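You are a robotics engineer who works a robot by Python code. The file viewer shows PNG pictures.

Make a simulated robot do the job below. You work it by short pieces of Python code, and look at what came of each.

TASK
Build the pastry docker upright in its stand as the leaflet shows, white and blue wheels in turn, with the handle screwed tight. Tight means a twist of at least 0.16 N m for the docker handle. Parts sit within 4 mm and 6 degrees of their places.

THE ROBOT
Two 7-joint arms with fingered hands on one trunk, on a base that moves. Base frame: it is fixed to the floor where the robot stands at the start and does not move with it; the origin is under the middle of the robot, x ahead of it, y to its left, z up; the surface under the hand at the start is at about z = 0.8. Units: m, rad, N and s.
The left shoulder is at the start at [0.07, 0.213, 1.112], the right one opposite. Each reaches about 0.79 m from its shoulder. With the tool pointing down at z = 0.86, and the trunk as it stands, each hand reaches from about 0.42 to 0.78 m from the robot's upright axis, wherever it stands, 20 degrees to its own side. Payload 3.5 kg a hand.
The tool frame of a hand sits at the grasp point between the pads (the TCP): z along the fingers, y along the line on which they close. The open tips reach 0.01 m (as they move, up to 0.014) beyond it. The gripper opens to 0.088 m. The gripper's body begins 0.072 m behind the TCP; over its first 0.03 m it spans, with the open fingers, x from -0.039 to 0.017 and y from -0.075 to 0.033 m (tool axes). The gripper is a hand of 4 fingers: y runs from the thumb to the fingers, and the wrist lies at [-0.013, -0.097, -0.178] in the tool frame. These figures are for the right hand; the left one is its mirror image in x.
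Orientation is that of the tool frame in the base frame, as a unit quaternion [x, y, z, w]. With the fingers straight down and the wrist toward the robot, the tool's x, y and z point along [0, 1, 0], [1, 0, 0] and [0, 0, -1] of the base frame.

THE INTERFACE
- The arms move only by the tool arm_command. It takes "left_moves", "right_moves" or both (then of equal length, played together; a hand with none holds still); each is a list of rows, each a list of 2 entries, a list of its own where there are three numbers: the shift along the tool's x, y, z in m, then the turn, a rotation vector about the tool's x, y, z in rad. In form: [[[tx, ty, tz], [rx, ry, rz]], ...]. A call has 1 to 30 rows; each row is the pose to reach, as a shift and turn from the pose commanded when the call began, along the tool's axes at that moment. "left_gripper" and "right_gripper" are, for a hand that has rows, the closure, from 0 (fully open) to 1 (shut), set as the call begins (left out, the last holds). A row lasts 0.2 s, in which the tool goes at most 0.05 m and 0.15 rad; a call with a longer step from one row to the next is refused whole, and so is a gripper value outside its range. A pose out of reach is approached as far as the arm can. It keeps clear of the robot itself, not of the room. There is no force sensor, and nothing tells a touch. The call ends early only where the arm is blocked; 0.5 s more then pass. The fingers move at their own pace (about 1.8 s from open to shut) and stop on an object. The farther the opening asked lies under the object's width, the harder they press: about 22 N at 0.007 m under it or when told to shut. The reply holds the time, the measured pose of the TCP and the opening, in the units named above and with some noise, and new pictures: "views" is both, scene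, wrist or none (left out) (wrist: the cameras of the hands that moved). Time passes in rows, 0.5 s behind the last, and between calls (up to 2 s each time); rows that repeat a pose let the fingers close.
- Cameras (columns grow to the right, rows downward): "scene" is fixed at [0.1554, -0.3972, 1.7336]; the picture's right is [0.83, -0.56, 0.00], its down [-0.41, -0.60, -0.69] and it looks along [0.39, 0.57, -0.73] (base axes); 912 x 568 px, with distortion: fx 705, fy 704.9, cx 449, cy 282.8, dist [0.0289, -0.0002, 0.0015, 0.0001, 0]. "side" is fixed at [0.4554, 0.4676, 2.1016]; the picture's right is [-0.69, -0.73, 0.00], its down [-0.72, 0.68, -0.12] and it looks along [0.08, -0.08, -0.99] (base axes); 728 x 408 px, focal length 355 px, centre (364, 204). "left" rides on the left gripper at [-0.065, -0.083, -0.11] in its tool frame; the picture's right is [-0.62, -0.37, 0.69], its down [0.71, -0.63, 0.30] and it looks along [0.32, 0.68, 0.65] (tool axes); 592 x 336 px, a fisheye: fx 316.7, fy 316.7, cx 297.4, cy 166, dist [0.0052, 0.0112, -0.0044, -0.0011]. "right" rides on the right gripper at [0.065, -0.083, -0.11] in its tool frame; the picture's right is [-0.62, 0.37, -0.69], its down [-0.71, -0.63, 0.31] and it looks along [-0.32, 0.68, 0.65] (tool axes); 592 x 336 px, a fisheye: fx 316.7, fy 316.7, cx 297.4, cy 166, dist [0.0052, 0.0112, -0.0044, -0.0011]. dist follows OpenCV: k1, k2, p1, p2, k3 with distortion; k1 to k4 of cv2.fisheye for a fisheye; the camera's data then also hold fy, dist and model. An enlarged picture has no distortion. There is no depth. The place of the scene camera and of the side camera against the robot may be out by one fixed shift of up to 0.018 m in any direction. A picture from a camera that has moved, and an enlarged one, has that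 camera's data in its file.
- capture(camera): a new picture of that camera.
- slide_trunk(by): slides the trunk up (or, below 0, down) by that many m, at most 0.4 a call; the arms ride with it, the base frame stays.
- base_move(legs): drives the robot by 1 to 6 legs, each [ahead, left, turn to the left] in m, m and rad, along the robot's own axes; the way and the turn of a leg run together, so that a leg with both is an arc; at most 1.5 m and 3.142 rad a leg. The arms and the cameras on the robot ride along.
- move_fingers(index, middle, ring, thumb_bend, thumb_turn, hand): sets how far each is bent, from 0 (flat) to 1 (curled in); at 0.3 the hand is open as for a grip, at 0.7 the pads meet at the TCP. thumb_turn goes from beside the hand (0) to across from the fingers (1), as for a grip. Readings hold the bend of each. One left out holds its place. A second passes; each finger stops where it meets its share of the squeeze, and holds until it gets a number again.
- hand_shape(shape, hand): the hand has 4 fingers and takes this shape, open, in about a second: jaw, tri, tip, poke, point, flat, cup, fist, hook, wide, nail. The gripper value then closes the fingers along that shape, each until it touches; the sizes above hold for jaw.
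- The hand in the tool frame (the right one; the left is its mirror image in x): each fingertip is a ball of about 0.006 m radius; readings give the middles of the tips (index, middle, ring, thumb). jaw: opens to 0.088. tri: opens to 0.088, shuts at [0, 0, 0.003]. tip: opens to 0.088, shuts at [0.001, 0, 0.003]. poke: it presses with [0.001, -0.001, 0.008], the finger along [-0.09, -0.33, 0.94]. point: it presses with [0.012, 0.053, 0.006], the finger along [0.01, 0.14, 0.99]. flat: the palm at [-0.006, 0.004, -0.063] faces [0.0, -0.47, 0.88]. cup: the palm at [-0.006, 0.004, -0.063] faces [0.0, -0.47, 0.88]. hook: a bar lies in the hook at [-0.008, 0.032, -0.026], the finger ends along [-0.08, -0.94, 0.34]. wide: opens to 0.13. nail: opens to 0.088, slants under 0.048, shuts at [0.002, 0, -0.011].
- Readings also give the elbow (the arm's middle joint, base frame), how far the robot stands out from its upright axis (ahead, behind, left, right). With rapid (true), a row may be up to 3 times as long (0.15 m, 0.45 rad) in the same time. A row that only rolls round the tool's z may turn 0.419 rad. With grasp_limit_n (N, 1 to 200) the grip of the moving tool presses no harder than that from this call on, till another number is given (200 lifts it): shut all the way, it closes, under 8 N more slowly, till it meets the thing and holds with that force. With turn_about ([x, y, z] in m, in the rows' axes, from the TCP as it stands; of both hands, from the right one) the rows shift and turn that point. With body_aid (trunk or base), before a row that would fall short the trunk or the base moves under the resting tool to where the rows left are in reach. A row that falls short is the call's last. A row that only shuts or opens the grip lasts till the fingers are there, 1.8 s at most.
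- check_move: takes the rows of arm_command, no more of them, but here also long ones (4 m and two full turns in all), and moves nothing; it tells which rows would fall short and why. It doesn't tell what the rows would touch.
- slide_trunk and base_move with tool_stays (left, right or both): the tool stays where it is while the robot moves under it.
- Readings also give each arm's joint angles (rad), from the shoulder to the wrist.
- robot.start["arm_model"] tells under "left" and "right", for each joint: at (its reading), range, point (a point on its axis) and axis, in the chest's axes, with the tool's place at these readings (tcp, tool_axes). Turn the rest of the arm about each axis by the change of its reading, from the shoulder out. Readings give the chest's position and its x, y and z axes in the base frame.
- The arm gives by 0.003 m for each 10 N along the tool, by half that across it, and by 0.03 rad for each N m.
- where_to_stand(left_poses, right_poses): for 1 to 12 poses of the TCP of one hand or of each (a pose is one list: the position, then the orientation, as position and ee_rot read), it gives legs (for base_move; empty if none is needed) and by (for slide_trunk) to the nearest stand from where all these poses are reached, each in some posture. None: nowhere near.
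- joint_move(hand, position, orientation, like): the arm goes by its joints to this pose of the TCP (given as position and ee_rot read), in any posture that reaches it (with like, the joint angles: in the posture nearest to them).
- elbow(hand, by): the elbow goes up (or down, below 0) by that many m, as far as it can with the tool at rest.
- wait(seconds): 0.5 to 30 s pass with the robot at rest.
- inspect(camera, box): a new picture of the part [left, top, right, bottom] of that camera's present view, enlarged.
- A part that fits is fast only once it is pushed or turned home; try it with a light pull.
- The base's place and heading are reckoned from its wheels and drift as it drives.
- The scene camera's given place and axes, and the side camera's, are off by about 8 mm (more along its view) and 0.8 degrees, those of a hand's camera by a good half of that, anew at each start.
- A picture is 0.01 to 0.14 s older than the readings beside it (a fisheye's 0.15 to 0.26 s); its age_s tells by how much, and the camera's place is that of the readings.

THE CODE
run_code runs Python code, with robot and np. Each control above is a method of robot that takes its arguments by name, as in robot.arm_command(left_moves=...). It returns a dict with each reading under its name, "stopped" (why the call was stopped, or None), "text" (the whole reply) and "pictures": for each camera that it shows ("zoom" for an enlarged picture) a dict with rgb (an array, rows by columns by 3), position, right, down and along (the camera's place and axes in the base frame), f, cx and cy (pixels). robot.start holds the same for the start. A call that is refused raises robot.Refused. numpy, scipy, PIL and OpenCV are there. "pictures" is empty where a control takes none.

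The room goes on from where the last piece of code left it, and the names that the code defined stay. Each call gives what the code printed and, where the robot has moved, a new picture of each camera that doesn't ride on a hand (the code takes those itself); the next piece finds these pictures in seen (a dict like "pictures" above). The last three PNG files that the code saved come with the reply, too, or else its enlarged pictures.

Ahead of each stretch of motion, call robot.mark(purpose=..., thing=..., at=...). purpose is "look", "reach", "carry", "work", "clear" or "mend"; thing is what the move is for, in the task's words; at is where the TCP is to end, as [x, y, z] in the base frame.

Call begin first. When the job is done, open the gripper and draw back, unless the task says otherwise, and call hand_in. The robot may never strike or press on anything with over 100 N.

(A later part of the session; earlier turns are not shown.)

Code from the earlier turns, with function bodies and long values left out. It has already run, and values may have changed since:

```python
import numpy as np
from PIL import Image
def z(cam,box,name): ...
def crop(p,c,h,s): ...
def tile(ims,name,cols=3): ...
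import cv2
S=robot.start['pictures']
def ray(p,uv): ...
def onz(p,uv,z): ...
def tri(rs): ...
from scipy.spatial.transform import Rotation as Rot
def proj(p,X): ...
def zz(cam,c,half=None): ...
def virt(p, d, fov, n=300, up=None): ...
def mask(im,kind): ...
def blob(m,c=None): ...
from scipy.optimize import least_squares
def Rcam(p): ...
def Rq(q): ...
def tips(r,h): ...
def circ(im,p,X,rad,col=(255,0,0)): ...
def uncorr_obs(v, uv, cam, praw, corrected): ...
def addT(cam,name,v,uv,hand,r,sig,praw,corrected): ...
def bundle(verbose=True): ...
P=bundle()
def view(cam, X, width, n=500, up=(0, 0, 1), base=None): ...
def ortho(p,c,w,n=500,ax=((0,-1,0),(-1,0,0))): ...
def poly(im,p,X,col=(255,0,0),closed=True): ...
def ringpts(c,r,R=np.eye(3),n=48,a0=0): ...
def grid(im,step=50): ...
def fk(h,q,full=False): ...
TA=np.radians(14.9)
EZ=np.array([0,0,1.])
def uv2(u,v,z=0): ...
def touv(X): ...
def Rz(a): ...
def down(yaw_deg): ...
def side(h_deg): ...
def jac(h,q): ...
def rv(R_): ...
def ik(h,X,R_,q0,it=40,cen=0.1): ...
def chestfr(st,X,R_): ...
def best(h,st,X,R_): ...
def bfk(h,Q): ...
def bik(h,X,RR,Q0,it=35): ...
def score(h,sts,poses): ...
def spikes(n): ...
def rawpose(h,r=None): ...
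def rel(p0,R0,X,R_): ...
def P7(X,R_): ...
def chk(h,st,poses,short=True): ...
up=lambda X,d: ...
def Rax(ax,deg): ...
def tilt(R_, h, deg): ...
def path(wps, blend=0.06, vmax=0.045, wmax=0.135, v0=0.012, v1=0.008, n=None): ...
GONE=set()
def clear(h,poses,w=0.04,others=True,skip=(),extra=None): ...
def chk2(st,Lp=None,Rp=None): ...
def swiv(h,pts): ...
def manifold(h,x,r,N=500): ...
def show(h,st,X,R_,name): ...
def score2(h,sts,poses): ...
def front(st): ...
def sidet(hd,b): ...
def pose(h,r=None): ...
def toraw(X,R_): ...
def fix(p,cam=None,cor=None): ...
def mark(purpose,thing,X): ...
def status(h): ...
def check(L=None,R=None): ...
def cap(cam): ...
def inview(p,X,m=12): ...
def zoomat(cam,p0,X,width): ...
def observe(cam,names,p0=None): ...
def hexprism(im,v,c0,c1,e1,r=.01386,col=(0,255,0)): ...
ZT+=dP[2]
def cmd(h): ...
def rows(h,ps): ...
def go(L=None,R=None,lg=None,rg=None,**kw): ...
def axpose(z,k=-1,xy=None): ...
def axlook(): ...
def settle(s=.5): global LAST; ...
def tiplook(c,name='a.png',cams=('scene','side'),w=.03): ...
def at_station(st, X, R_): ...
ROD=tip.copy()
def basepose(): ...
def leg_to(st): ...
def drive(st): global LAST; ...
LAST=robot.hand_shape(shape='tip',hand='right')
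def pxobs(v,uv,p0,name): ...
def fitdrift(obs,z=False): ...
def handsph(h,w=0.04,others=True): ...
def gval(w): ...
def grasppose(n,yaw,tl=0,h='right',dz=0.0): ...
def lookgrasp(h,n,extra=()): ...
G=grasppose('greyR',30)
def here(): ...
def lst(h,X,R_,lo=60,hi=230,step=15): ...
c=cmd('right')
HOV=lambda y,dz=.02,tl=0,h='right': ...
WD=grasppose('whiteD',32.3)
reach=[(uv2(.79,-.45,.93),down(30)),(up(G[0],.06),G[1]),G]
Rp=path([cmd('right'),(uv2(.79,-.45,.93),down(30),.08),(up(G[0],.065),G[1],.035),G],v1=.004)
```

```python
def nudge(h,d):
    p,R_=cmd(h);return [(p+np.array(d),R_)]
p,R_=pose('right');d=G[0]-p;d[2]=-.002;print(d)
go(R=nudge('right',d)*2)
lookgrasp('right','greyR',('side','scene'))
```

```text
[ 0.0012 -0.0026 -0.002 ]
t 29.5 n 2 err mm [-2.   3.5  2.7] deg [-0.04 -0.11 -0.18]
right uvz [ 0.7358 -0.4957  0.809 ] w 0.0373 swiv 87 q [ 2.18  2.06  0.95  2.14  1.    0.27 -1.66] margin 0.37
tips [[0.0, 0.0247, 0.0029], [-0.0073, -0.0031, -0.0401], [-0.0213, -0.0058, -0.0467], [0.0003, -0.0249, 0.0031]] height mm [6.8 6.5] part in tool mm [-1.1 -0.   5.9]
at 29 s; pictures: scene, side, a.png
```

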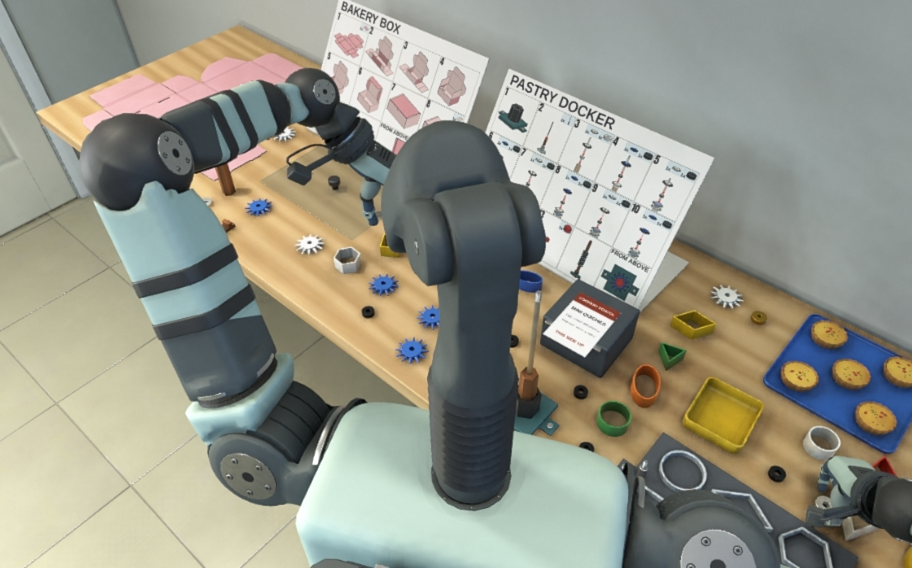

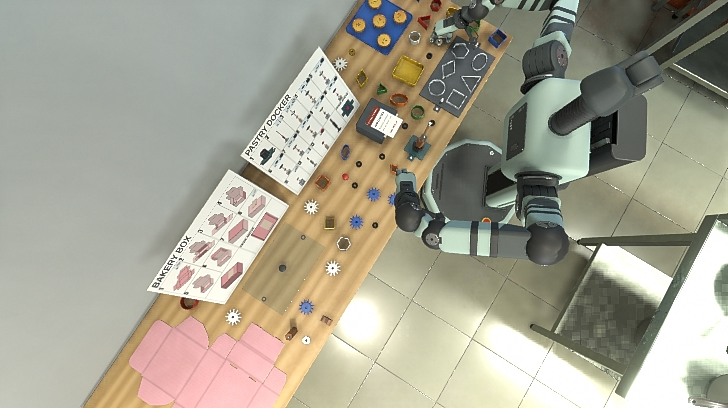

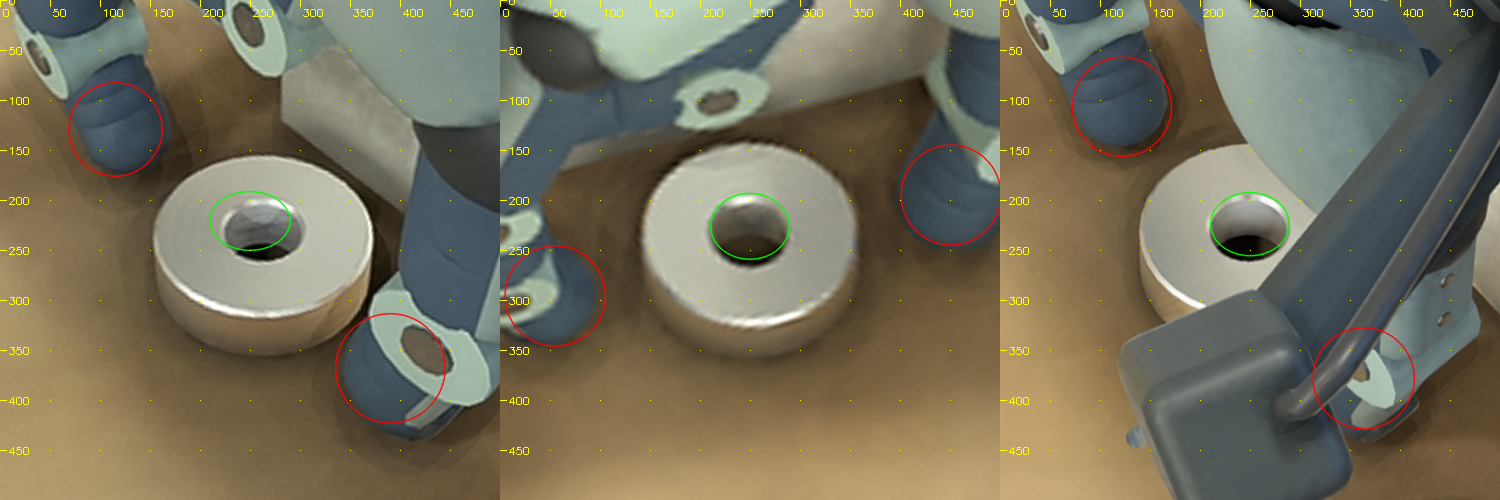

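```python
CT={'left':[],'right':[]}
def logct(h,p=None):
    p=p or cap(h);x,R_=rawpose(h);t=R_.T@(p['position']-x);M=R_.T@Rcam(p);CT[h].append((t,M));return t*1e3,np.degrees(rv(M@CT[h][0][1].T))
for h in CT:
    x,R_=rawpose(h,robot.start);CT[h].append((R_.T@(S[h]['position']-x),R_.T@Rcam(S[h])));print(CT[h][0][0]*1e3,logct(h))
def shut(h,g=1.0,**kw):
    global LAST
    LAST=robot.arm_command(**{h+'_moves':[[[0,0,0],[0,0,0]]],h+'_gripper':float(g)},**kw)
    print('t',LAST['time_s'],'w',LAST[h+'_gripper_width'],[LAST[h+'_fingertips'][i] for i in(0,3)],LAST['stopped'])
shut('right',grasp_limit_n=10);print(logct('right'))
p,R_=cmd('right');Rp=path([(p,R_),(up(p,.035),R_)],v0=.005,v1=.02)
mark('carry','grey washer',up(ROD,.02));go(R=Rp);print(logct('right'),LAST['right_fingertips'])
p,R_=pose('right');c=p+R_[:,2]*.005
tile([Image.fromarray(grid(view(cam,c,.06,500)['rgb'])) for cam in('right','side','scene')],'a.png')
```

```text
[ -65.8078  -83.     -108.7143] (array([ -63.8677,  -83.181 , -110.3808]), array([-0.0625, -0.1968, -0.0743]))
[  64.1437  -82.1563 -110.4747] (array([  63.0206,  -83.0566, -110.3807]), array([ 0.0047, -0.1675, -0.0522]))
t 30.2 w 0.0297 [[-0.0003, 0.0178, 0.0034], [0.0011, -0.0224, 0.003]] None
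(array([  63.012 ,  -83.7426, -110.0572]), array([ 0.0766, -0.0246, -0.0456]))
t 31.3 n 3 err mm [-1.8  2.1 -0. ] deg [-0.03 -0.36 -0.14]
right uvz [ 0.7357 -0.4971  0.8413] w 0.0185 swiv 84 q [ 2.17  2.05  1.09  2.19  1.12  0.23 -1.57] margin 0.33
(array([  63.1839,  -83.0609, -110.7484]), array([ 0.1108, -0.045 , -0.0656])) [[-0.0001, 0.0099, 0.0031], [-0.007, -0.0029, -0.0427], [-0.0212, -0.0056, -0.0489], [-0.0014, -0.0212, 0.0015]]
at 31 s; pictures: scene, side, a.png
```

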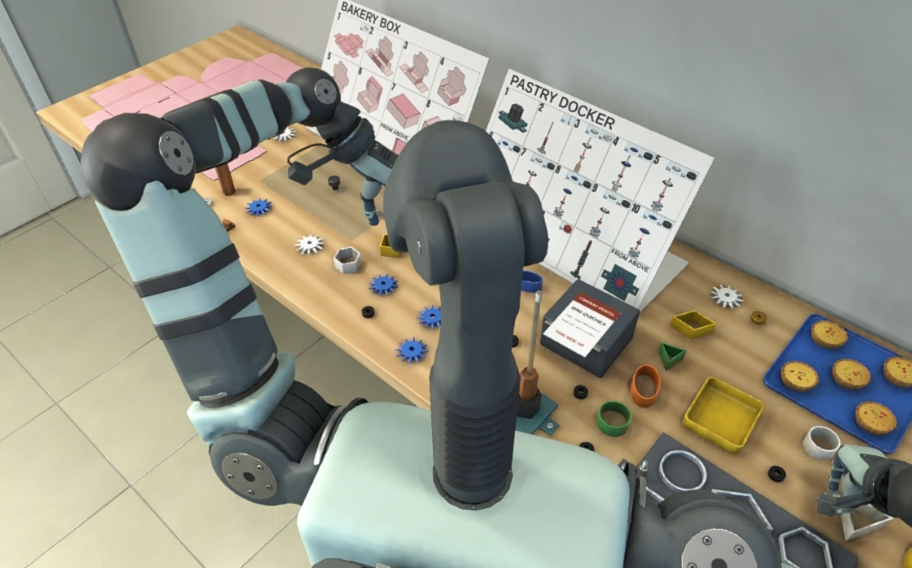

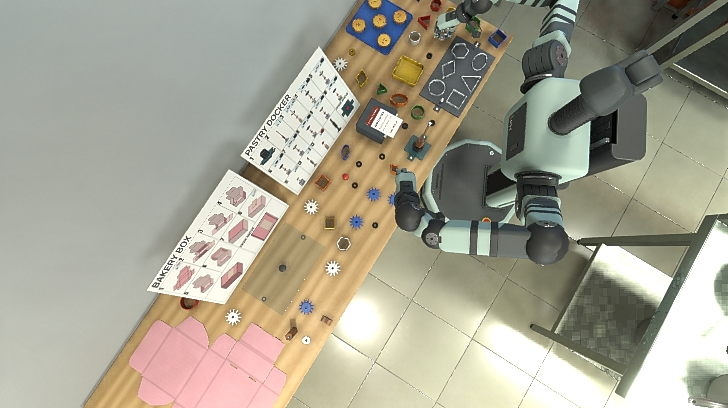

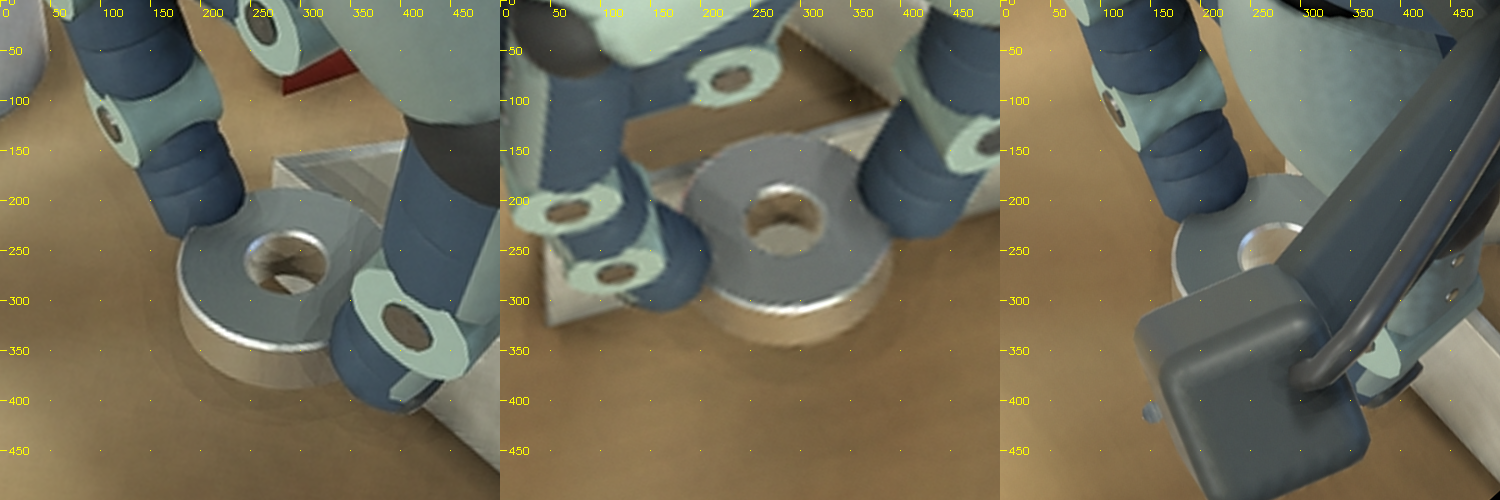

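```python
def gradimg(im,s=1.2):
    a=cv2.GaussianBlur(im.astype(np.float32),(0,0),s);return a
def ringR(n):
    n=n/np.linalg.norm(n);e=np.cross(n,[0,1,0]) if abs(n[1])<.9 else np.cross(n,[1,0,0]);e/=np.linalg.norm(e);return np.stack([e,np.cross(n,e),n],1)
DIM={'g':(.013,.008),'k':(.0115,.009),'w':(.017,.010),'b':(.017,.010)}
def ringedges(c,n,kind,cam_pos,N=60):
    # c: centre of the top face
    ro,hh_=DIM[kind];M=ringR(n);a=np.arange(N)*2*np.pi/N;e=np.cos(a)[:,None]*M[:,0]+np.sin(a)[:,None]*M[:,1]
    return e,[c+e*(ro-.0002)-M[:,2]*.0002,c+e*.00485-M[:,2]*.0002,c+e*(ro-.0002)-M[:,2]*(hh_-.0002)]
def fitring(vs,c,n,kind,occl=None,rounds=(14,9,6,4,3),bottom=True,prior=None):
    c=np.array(c,float);n=np.array(n,float);n0=n.copy();c0=c.copy();G_=[gradimg(v['rgb']) for v in vs]
    for rad in rounds:
        data=[]
        for v,g in zip(vs,G_):
            e,E=ringedges(c,n,kind,v['position']);to=v['position']-c
            for j,X in enumerate(E):
                if j==2 and not bottom: continue
                uv=proj(v,X);t=np.roll(uv,-1,0)-np.roll(uv,1,0);t/=np.linalg.norm(t,axis=1,keepdims=True);nn=np.stack([t[:,1],-t[:,0]],1)
                ok=np.ones(len(X),bool) if j<2 else (e@to>0.15*np.linalg.norm(to))
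                if occl is not None: ok&=~occl(v,X)
                s=np.arange(-rad-1,rad+1.01,.5);pts=uv[:,None]+s[None,:,None]*nn[:,None]
                prof=cv2.remap(g,pts[...,0].astype(np.float32),pts[...,1].astype(np.float32),cv2.INTER_LINEAR)
                d=np.linalg.norm(prof[:,4:]-prof[:,:-4],axis=2)/(np.linalg.norm(prof[:,2:-2],axis=2)+25);s2=s[2:-2]
                k=(d*np.exp(-.5*(s2/rad)**2)).argmax(1);st_=d[np.arange(len(k)),k];ok&=st_>.03
                data.append((v,j,ok,uv+s2[k][:,None]*nn,nn))
        M=ringR(n)
        def res(x):
            cc=c+x[:3];nv=n+M[:,0]*x[3]+M[:,1]*x[4];nv=nv/np.linalg.norm(nv);r=[]
            for v,j,ok,q,nn in data:
                uv=proj(v,ringedges(cc,nv,kind,None)[1][j]);r.append((((uv-q)*nn).sum(1))[ok])
            r.append((cc-c0)/.01);r.append((nv-n0)/.3)
            if prior is not None: r.append(prior(cc,nv))
            return np.concatenate(r)
        s_=least_squares(res,np.zeros(5),x_scale=[.001]*3+[.05]*2,loss='cauchy',f_scale=max(1.,rad/4));x=s_.x
        c=c+x[:3];n=n+M[:,0]*x[3]+M[:,1]*x[4];n/=np.linalg.norm(n)
    ims=[]
    for v in vs:
        im=v['rgb'].copy()
        for vv,j,ok,q,nn in data:
            if vv is v:
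                for u in proj(v,ringedges(c,n,kind,None)[1][j])[ok]: cv2.circle(im,(int(u[0]*16),int(u[1]*16)),16,(255,0,0),-1,cv2.LINE_AA,4)
        ims.append(im)
    return c,n,ims,np.median(np.abs(s_.fun))
def occluder(h):
    p,R_=pose(h);T=np.array(LAST[h+'_fingertips']);sp=[]
    for i,off in((0,[0,.002,-.014]),(3,[0,-.006,-.016])):
        for t in(0,.5,1,1.6): sp.append((p+R_@(T[i]+np.array(off)*t),.0065+.002*min(t,1)))
    def f(v,X):
        uv=proj(v,X);o=np.zeros(len(X),bool)
        for c,r in sp:
            dd=np.linalg.norm(c-v['position']);o|=(np.linalg.norm(uv-proj(v,c),axis=1)<r*v['f']/dd)&(np.linalg.norm(X-v['position'],axis=1)>dd-r)
        return o
    return f
vs=[view(cam,c,.06,500) for cam in('right','side')]
c0,e=tri([ray(vs[0],(286,261)),ray(vs[1],(286,220))]);print(e)
p,R_=pose('right')
for sub in([0],[1],[0,1]):
    cc,nn,ims,q=fitring([vs[i] for i in sub],c0,EZ,'g',occluder('right'));print(sub,(R_.T@(cc-p)*1e3).round(1),np.degrees(R_.T@nn)[:2].round(1),q)
tile([Image.fromarray(i) for i in ims],'a.png',2)
```

```text
[np.float64(0.00025278788588464914), np.float64(0.0002527878858846735)]
[0] [-1.2 -4.9  3.8] [-5.7 -1.5] 0.5344050091416179
[1] [-0.9 -4.7  2.2] [ 0.8 -6.4] 0.5744765769035718
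[0, 1] [-1.3 -5.1  3.4] [-4.7 -2.4] 0.9696502716247303
at 31 s; pictures: a.png
```

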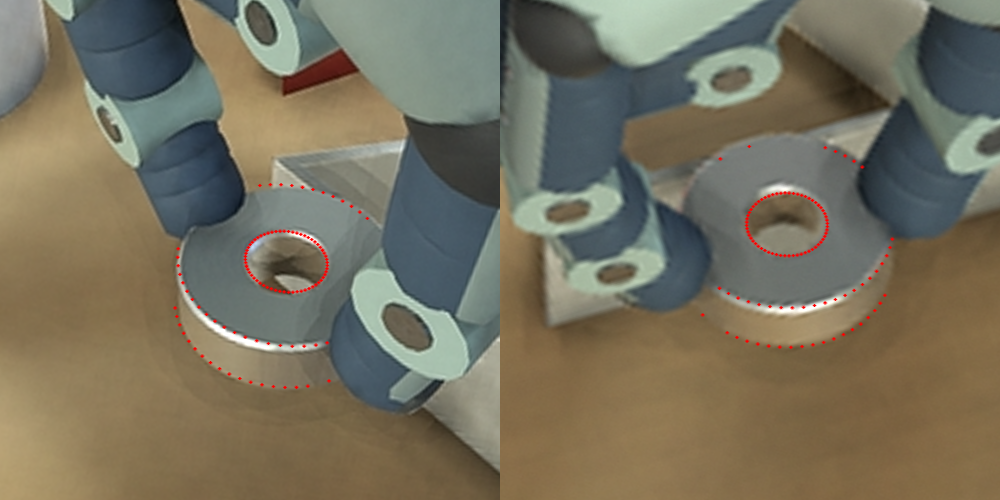

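```python
old=cap('right')
settle(1.5);print(LAST['right_gripper_width'],LAST['right_fingertips'],logct('right'))
p,R_=pose('right')
vs=[view(cam,c,.06,500) for cam in('right','side')]
for sub in([0],[1],[0,1]):
    cc2,nn2,ims,q=fitring([vs[i] for i in sub],cc,nn,'g',occluder('right'));print(sub,(R_.T@(cc2-p)*1e3).round(1),np.degrees(R_.T@nn2)[:2].round(1),q)
tile([Image.fromarray(i) for i in ims],'a.png',2)
```

```text
0.0159 [[0.0018, 0.0107, 0.0047], [-0.0068, -0.0023, -0.0486], [-0.0208, -0.0046, -0.055], [-0.0014, -0.0212, 0.0015]] (array([  63.5412,  -83.1378, -109.8504]), array([ 0.2208,  0.0828, -0.0295]))
[0] [-0.9 -4.4  5.5] [-5.1 -0.1] 0.5458378857281734
[1] [-4.6 -5.3  9.4] [ 0.9 -4.1] 0.7143729332190324
[0, 1] [-1.7 -4.5  5.2] [-4.5 -2. ] 0.7214050070251078
at 33 s; pictures: scene, side, a.png
```

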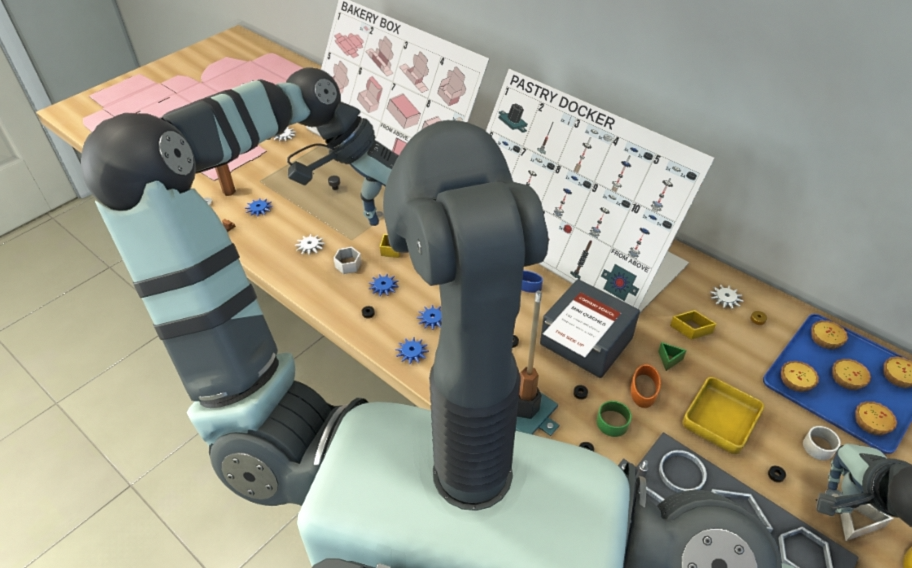

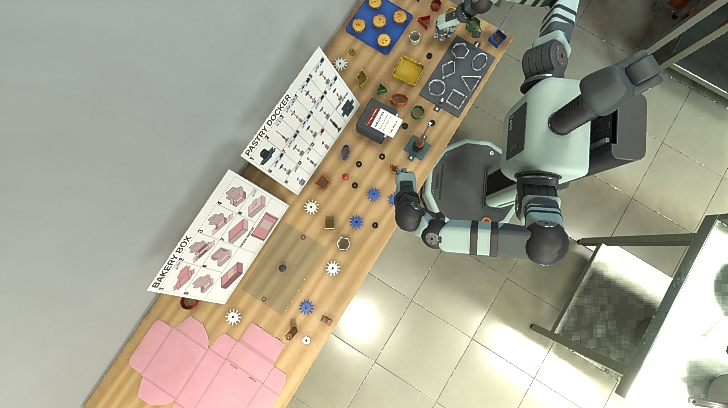

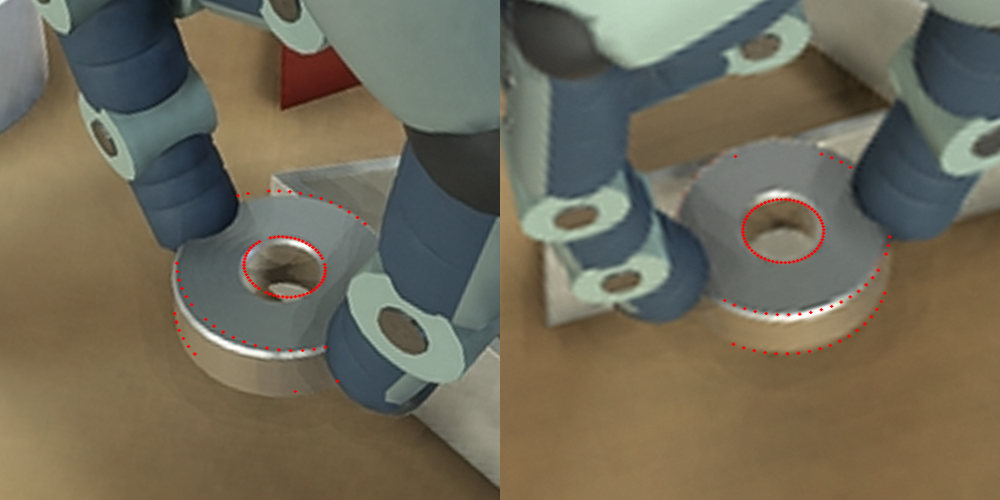

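```python
uvc=proj(fix(cap('right')),cc2)[0]
z1=zz('right',uvc,110)
settle(1.5);print(LAST['right_gripper_width'],LAST['right_fingertips'],LAST['right_bend'])
z2=zz('right',uvc,110)
d=np.clip(np.abs(z1['rgb'].astype(int)-z2['rgb'])*4,0,255).astype(np.uint8)
tile([Image.fromarray(z1['rgb']),Image.fromarray(z2['rgb']),Image.fromarray(d)],'a.png',3)
```

```text
0.0168 [[0.0018, 0.0107, 0.0047], [-0.0068, -0.0023, -0.0486], [-0.021, -0.0036, -0.0548], [0.0003, -0.0199, 0.0023]] [0.64, 1.0, 1.0, 0.56, 1.0]
at 34 s; pictures: scene, side, a.png
```

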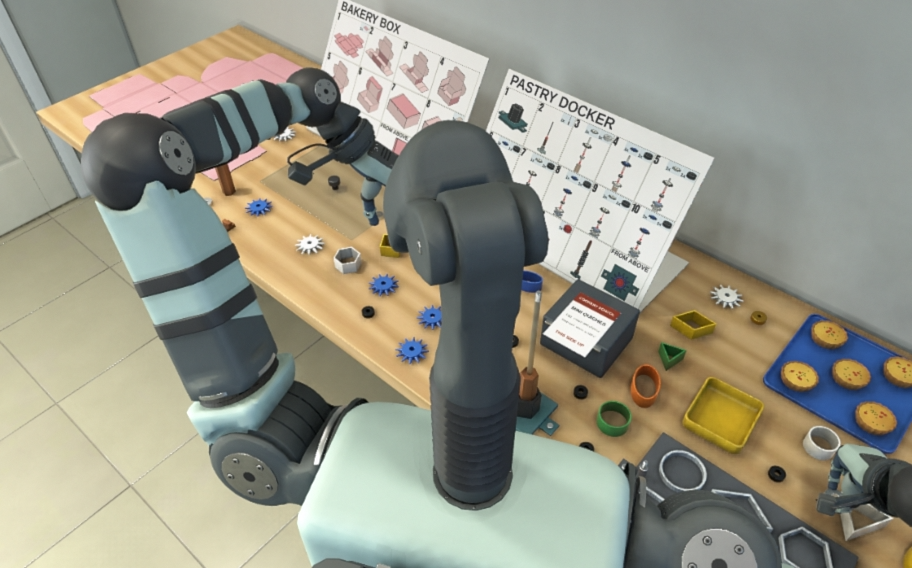

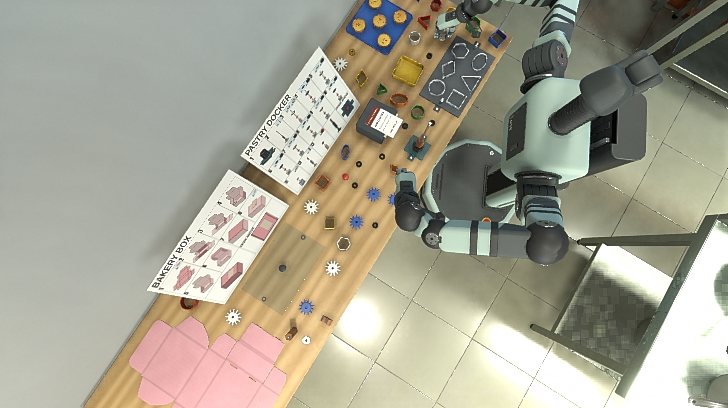

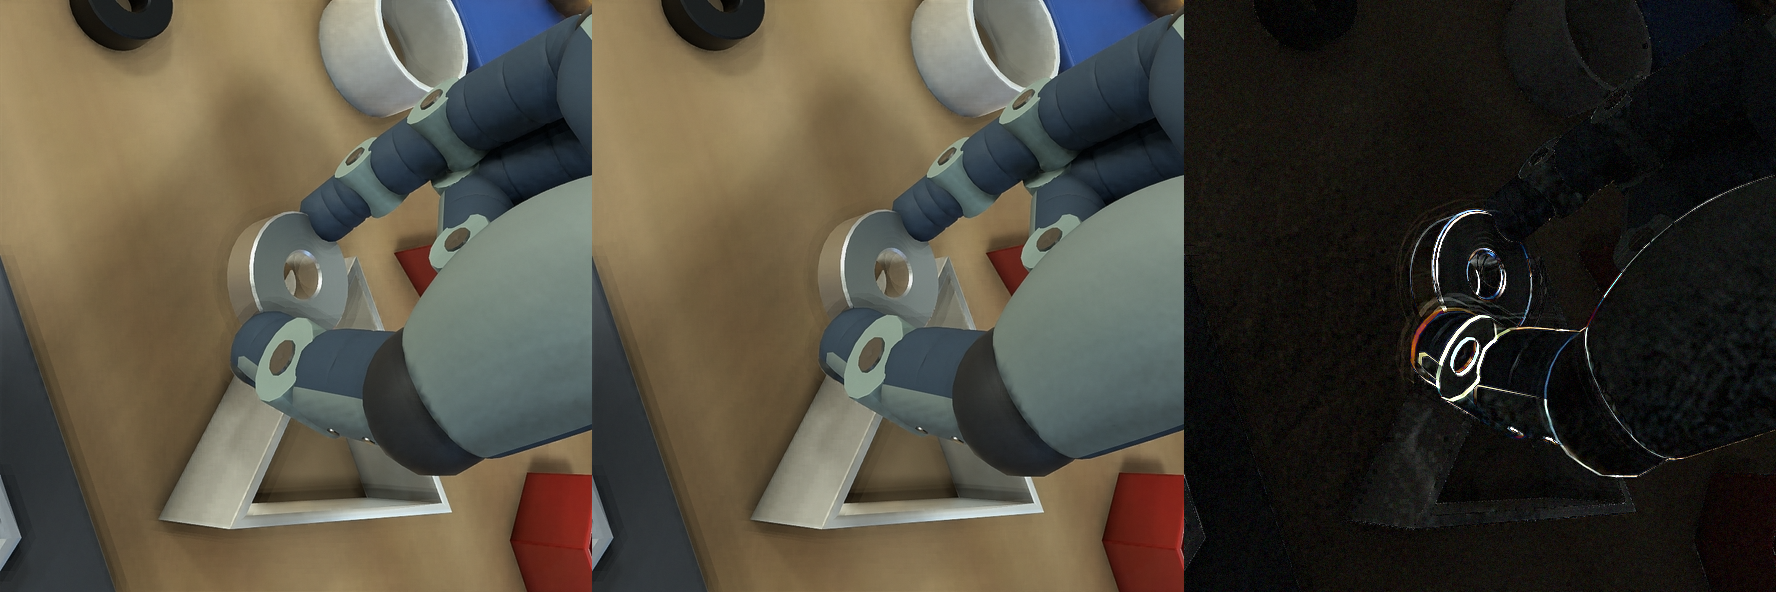

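```python
mark('mend','grey washer',G[0])
p,R_=pose('right');pc,Rc=cmd('right');bias=np.array([-.0018,.0023,.0006])
rin=R_.T@(cc2-p);rin[1]+=.0003
T1=np.r_[P['greyR'][:2],ZT+.0075]-Rc@rin-bias
go(R=path([(pc,Rc),(T1,Rc)],v0=.012,v1=.003))
shut('right',gval(.038))
T2=np.r_[P['greyR'][:2],ZT+.0058]-bias
go(R=[((T1+T2)/2+EZ*.002,Rc),(T2,Rc),(T2,Rc)])
lookgrasp('right','greyR',('side','scene'))
```

```text
t 35.3 n 3 err mm [-1.   1.2 -2.2] deg [-0.03 -0.36 -0.14]
right uvz [ 0.7397 -0.4944  0.8093] w 0.0168 swiv 88 q [ 2.17  2.04  0.95  2.14  0.98  0.27 -1.64] margin 0.37
t 36.9 w 0.0398 [[-0.0002, 0.0249, 0.0038], [-0.0004, -0.0265, 0.0016]] None
t 37.6 n 3 err mm [-0.3  3.   3.5] deg [ 0.14 -0.55 -0.03]
right uvz [ 0.738  -0.4964  0.808 ] w 0.0404 swiv 87 q [ 2.19  2.07  0.94  2.14  0.99  0.27 -1.67] margin 0.38
tips [[0.0004, 0.0253, 0.0028], [-0.0062, -0.0029, -0.0402], [-0.0211, -0.0056, -0.0464], [-0.0002, -0.0244, 0.0024]] height mm [6.1 6. ] part in tool mm [ 0.6 -1.6  4.8]
at 38 s; pictures: scene, side, a.png
```

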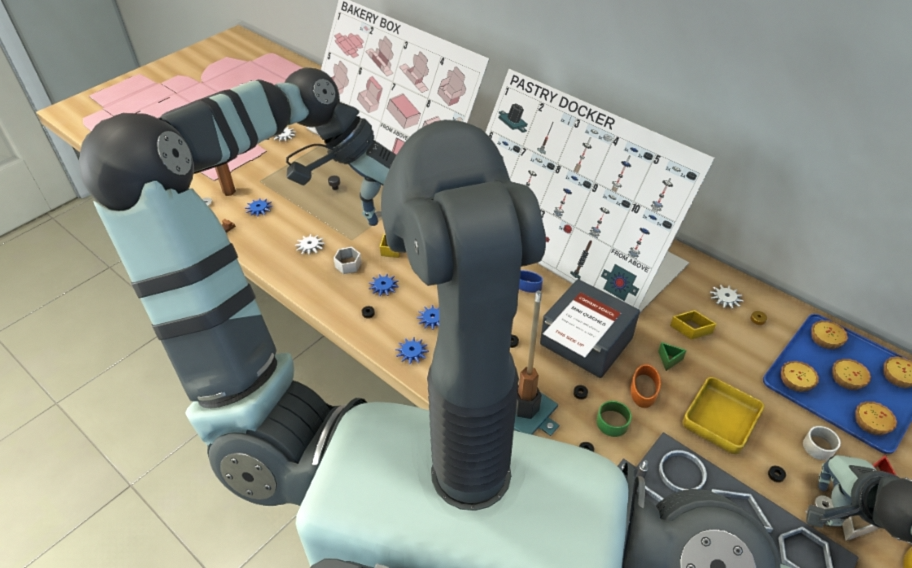

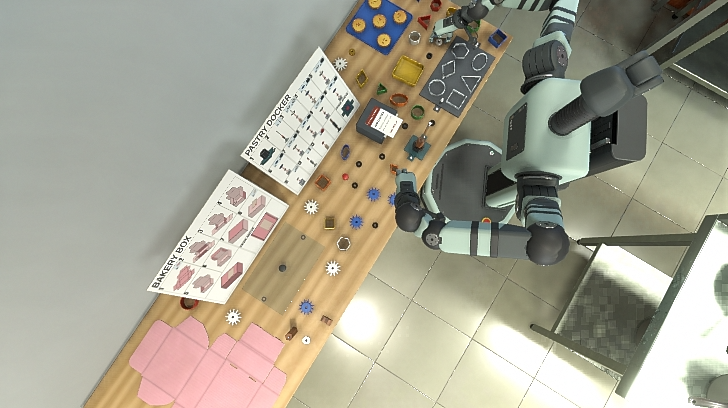

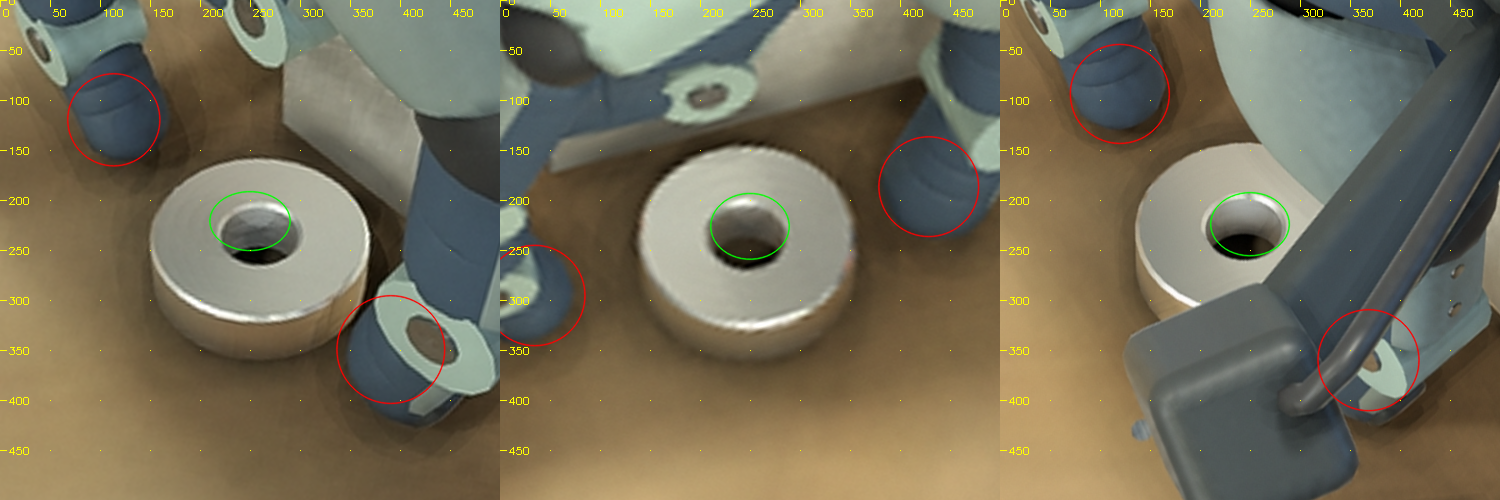

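```python
def shut(h,g=1.0,n=1,**kw):
    global LAST
    LAST=robot.arm_command(**{h+'_moves':[[[0,0,0],[0,0,0]]]*n,h+'_gripper':float(g)},**kw)
    print('t',LAST['time_s'],'w',LAST[h+'_gripper_width'],[LAST[h+'_fingertips'][i] for i in(0,3)],LAST['stopped'],'z',round(pose(h)[0][2]-ZT,4))
shut('right',1.0,5,grasp_limit_n=10)
lookgrasp('right','greyR',('side','scene'))
```

```text
t 39.1 w 0.0239 [[0.0002, 0.0159, 0.0029], [0.0002, -0.0202, 0.0033]] None z 0.0091
tips [[0.0002, 0.0159, 0.0029], [-0.0062, -0.0029, -0.0402], [-0.0211, -0.0056, -0.0464], [0.0002, -0.0202, 0.0033]] height mm [6.2 5.7] part in tool mm [0.7 0.7 5.3]
at 39 s; pictures: scene, side, a.png
```

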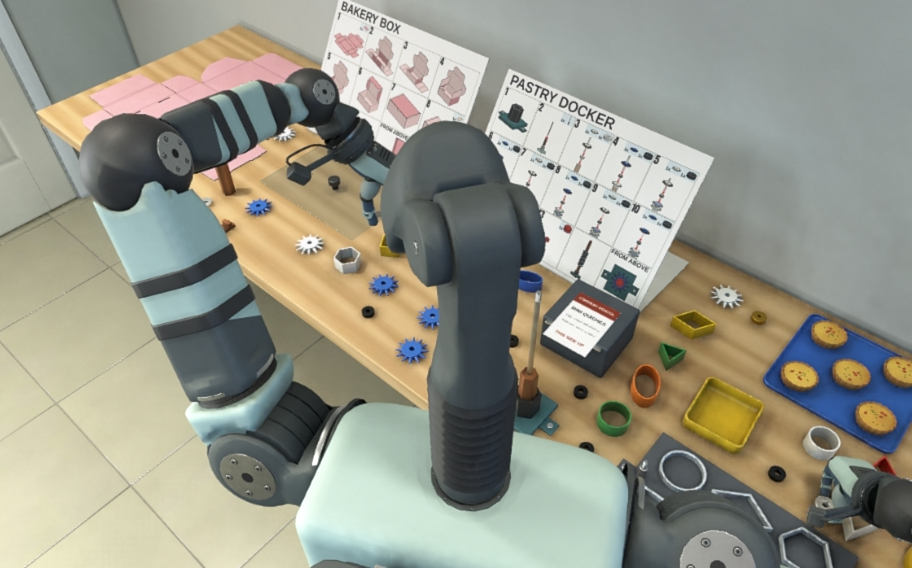

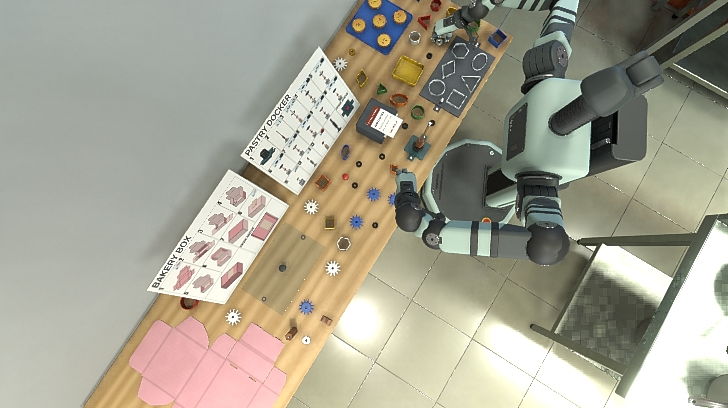

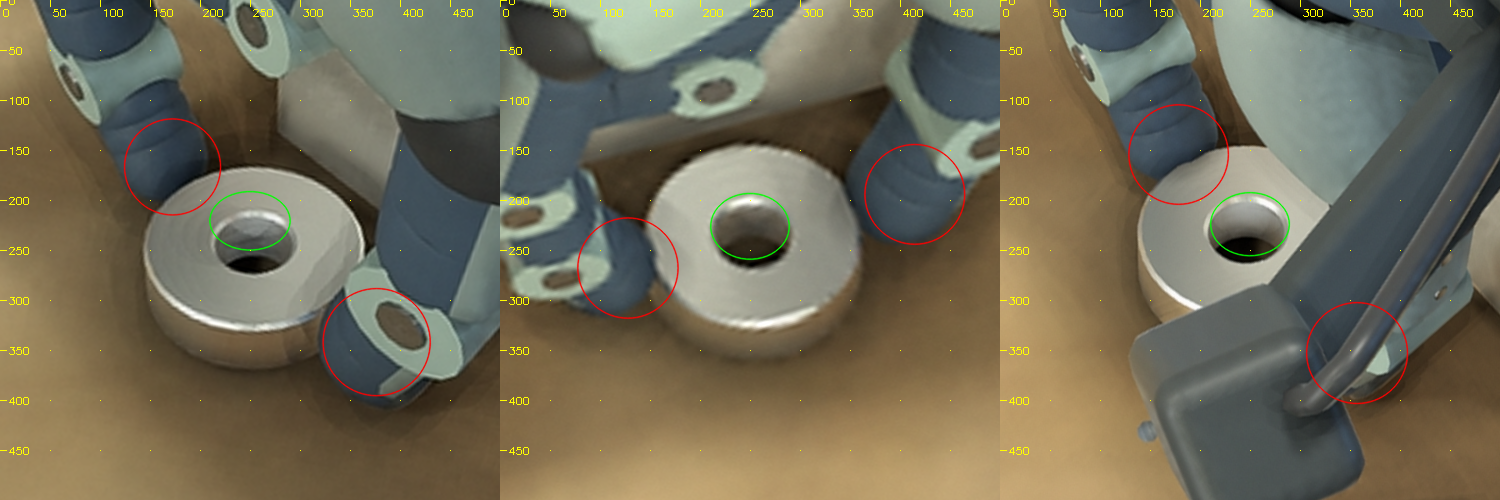

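```python
p,R_=cmd('right');Rp=path([(p,R_),(up(p,.04),R_)],v0=.004,v1=.02)
mark('carry','grey washer',up(ROD,.02));go(R=Rp);print(logct('right'),LAST['right_fingertips'])
p,R_=pose('right');c=p+R_@[0,-.002,.001]
vs=[view(cam,c,.06,500) for cam in('right','side')]
for sub in([0],[1],[0,1]):
    cc2,nn2,ims,q=fitring([vs[i] for i in sub],c,EZ,'g',occluder('right'),rounds=(22,14,9,6,4,3));print(sub,(R_.T@(cc2-p)*1e3).round(1),np.degrees(R_.T@nn2)[:2].round(1),q)
tile([Image.fromarray(i) for i in ims],'a.png',2)
```

```text
t 40.2 n 3 err mm [-1.5  2.6 -0. ] deg [-0.09 -0.21 -0.03]
right uvz [ 0.7368 -0.4965  0.8445] w 0.0181 swiv 84 q [ 2.18  2.04  1.1   2.18  1.13  0.22 -1.56] margin 0.33
(array([  64.3753,  -82.7409, -111.2659]), array([0.0527, 0.0442, 0.1397])) [[0.0017, 0.0127, 0.0035], [-0.0068, -0.0035, -0.0449], [-0.0212, -0.006, -0.0514], [0.0002, -0.0185, 0.0026]]
[0] [ 1.1 -1.1  3.2] [-5.2 -1.4] 0.592330382960282
[1] [-89.7 -30.7 145. ] [41.2 16.3] 0.8771929280699784
[0, 1] [ 0.8 -1.8  2.2] [-4.  -4.7] 0.9576614866283855
at 40 s; pictures: scene, side, a.png
```

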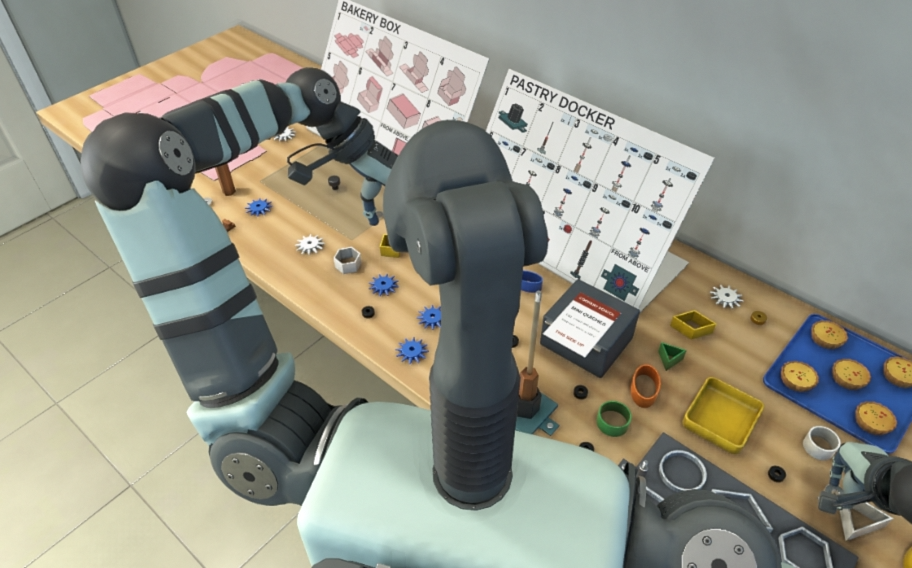

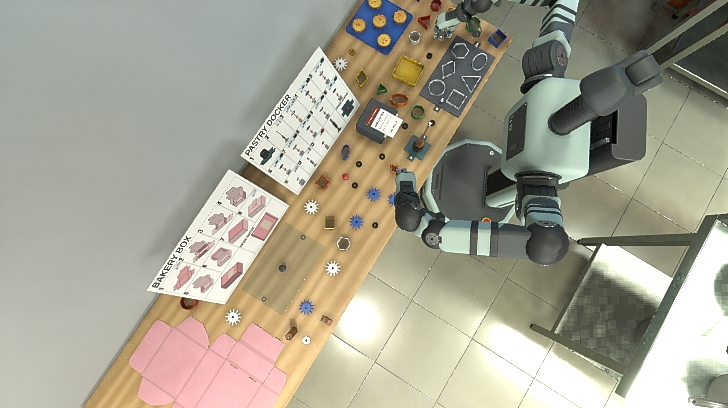

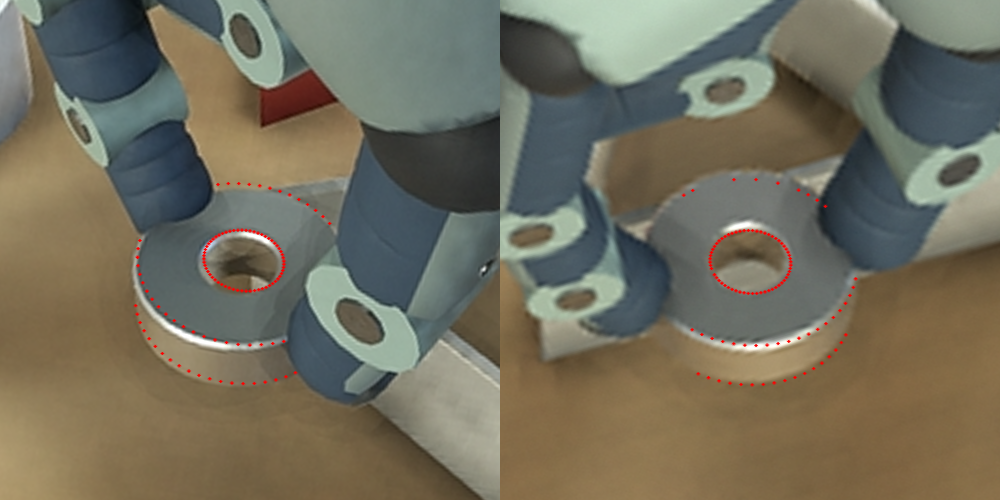

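```python
def align(a,b):
    a=a/np.linalg.norm(a);b=b/np.linalg.norm(b);w=np.cross(a,b);s=np.linalg.norm(w)
    return np.eye(3) if s<1e-9 else Rot.from_rotvec(w/s*np.arctan2(s,a@b)).as_matrix()
def hoverpose(Rn,cin,nin,kind,gap,tip=None,axis=EZ):
    tip=ROD if tip is None else tip
    R1=align(Rn@nin,axis)@Rn
    return tip+axis*(gap+DIM[kind][1])-R1@cin,R1
cin=np.array([.0009,-.0015,.0027]);nin=np.array([-.08,-.05,-1.]);nin/=np.linalg.norm(nin)
H=hoverpose(down(70),cin,nin,'g',.010)
GONE.add('greyR')
c=cmd('right')
Rp=path([c,(up(c[0],.04),c[1],.04),(uv2(.70,-.28,1.03),down(50),.12),(H[0]+uv2(.01,-.03,.03),H[1],.03),H],v0=.015,v1=.006,vmax=.04)
print(len(Rp),clear('right',Rp,.026,'tip'))
go(R=Rp)
def hovlook(h,kind,cams,w=None):
    p,R_=pose(h);c=p+R_@cin;w=w or(.06 if kind in'gk' else .085)
    vs=[view(cam,(c+ROD)/2,w,600) for cam in cams];tile([Image.fromarray(grid(v['rgb'])) for v in vs],'a.png',3 if len(cams)!=4 else 2);return vs
vs=hovlook('right','g',('right','left','side','scene'))
```

```text
17 [(17.7, 'rod', 16, 0), (36.0, 'wtri', 0, 10), (48.7, 'board', 0, 10), (56.1, 'table', 0, 0)]
t 44.6 n 17 err mm [-2.8  1.  -0.3] deg [0.43 0.06 0.1 ]
right uvz [ 0.5875 -0.0852  1.0921] w 0.018 swiv 126 q [ 2.44  0.44  1.5   2.09  1.11 -0.28 -0.52] margin 0.36
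at 45 s; pictures: scene, side, a.png
```

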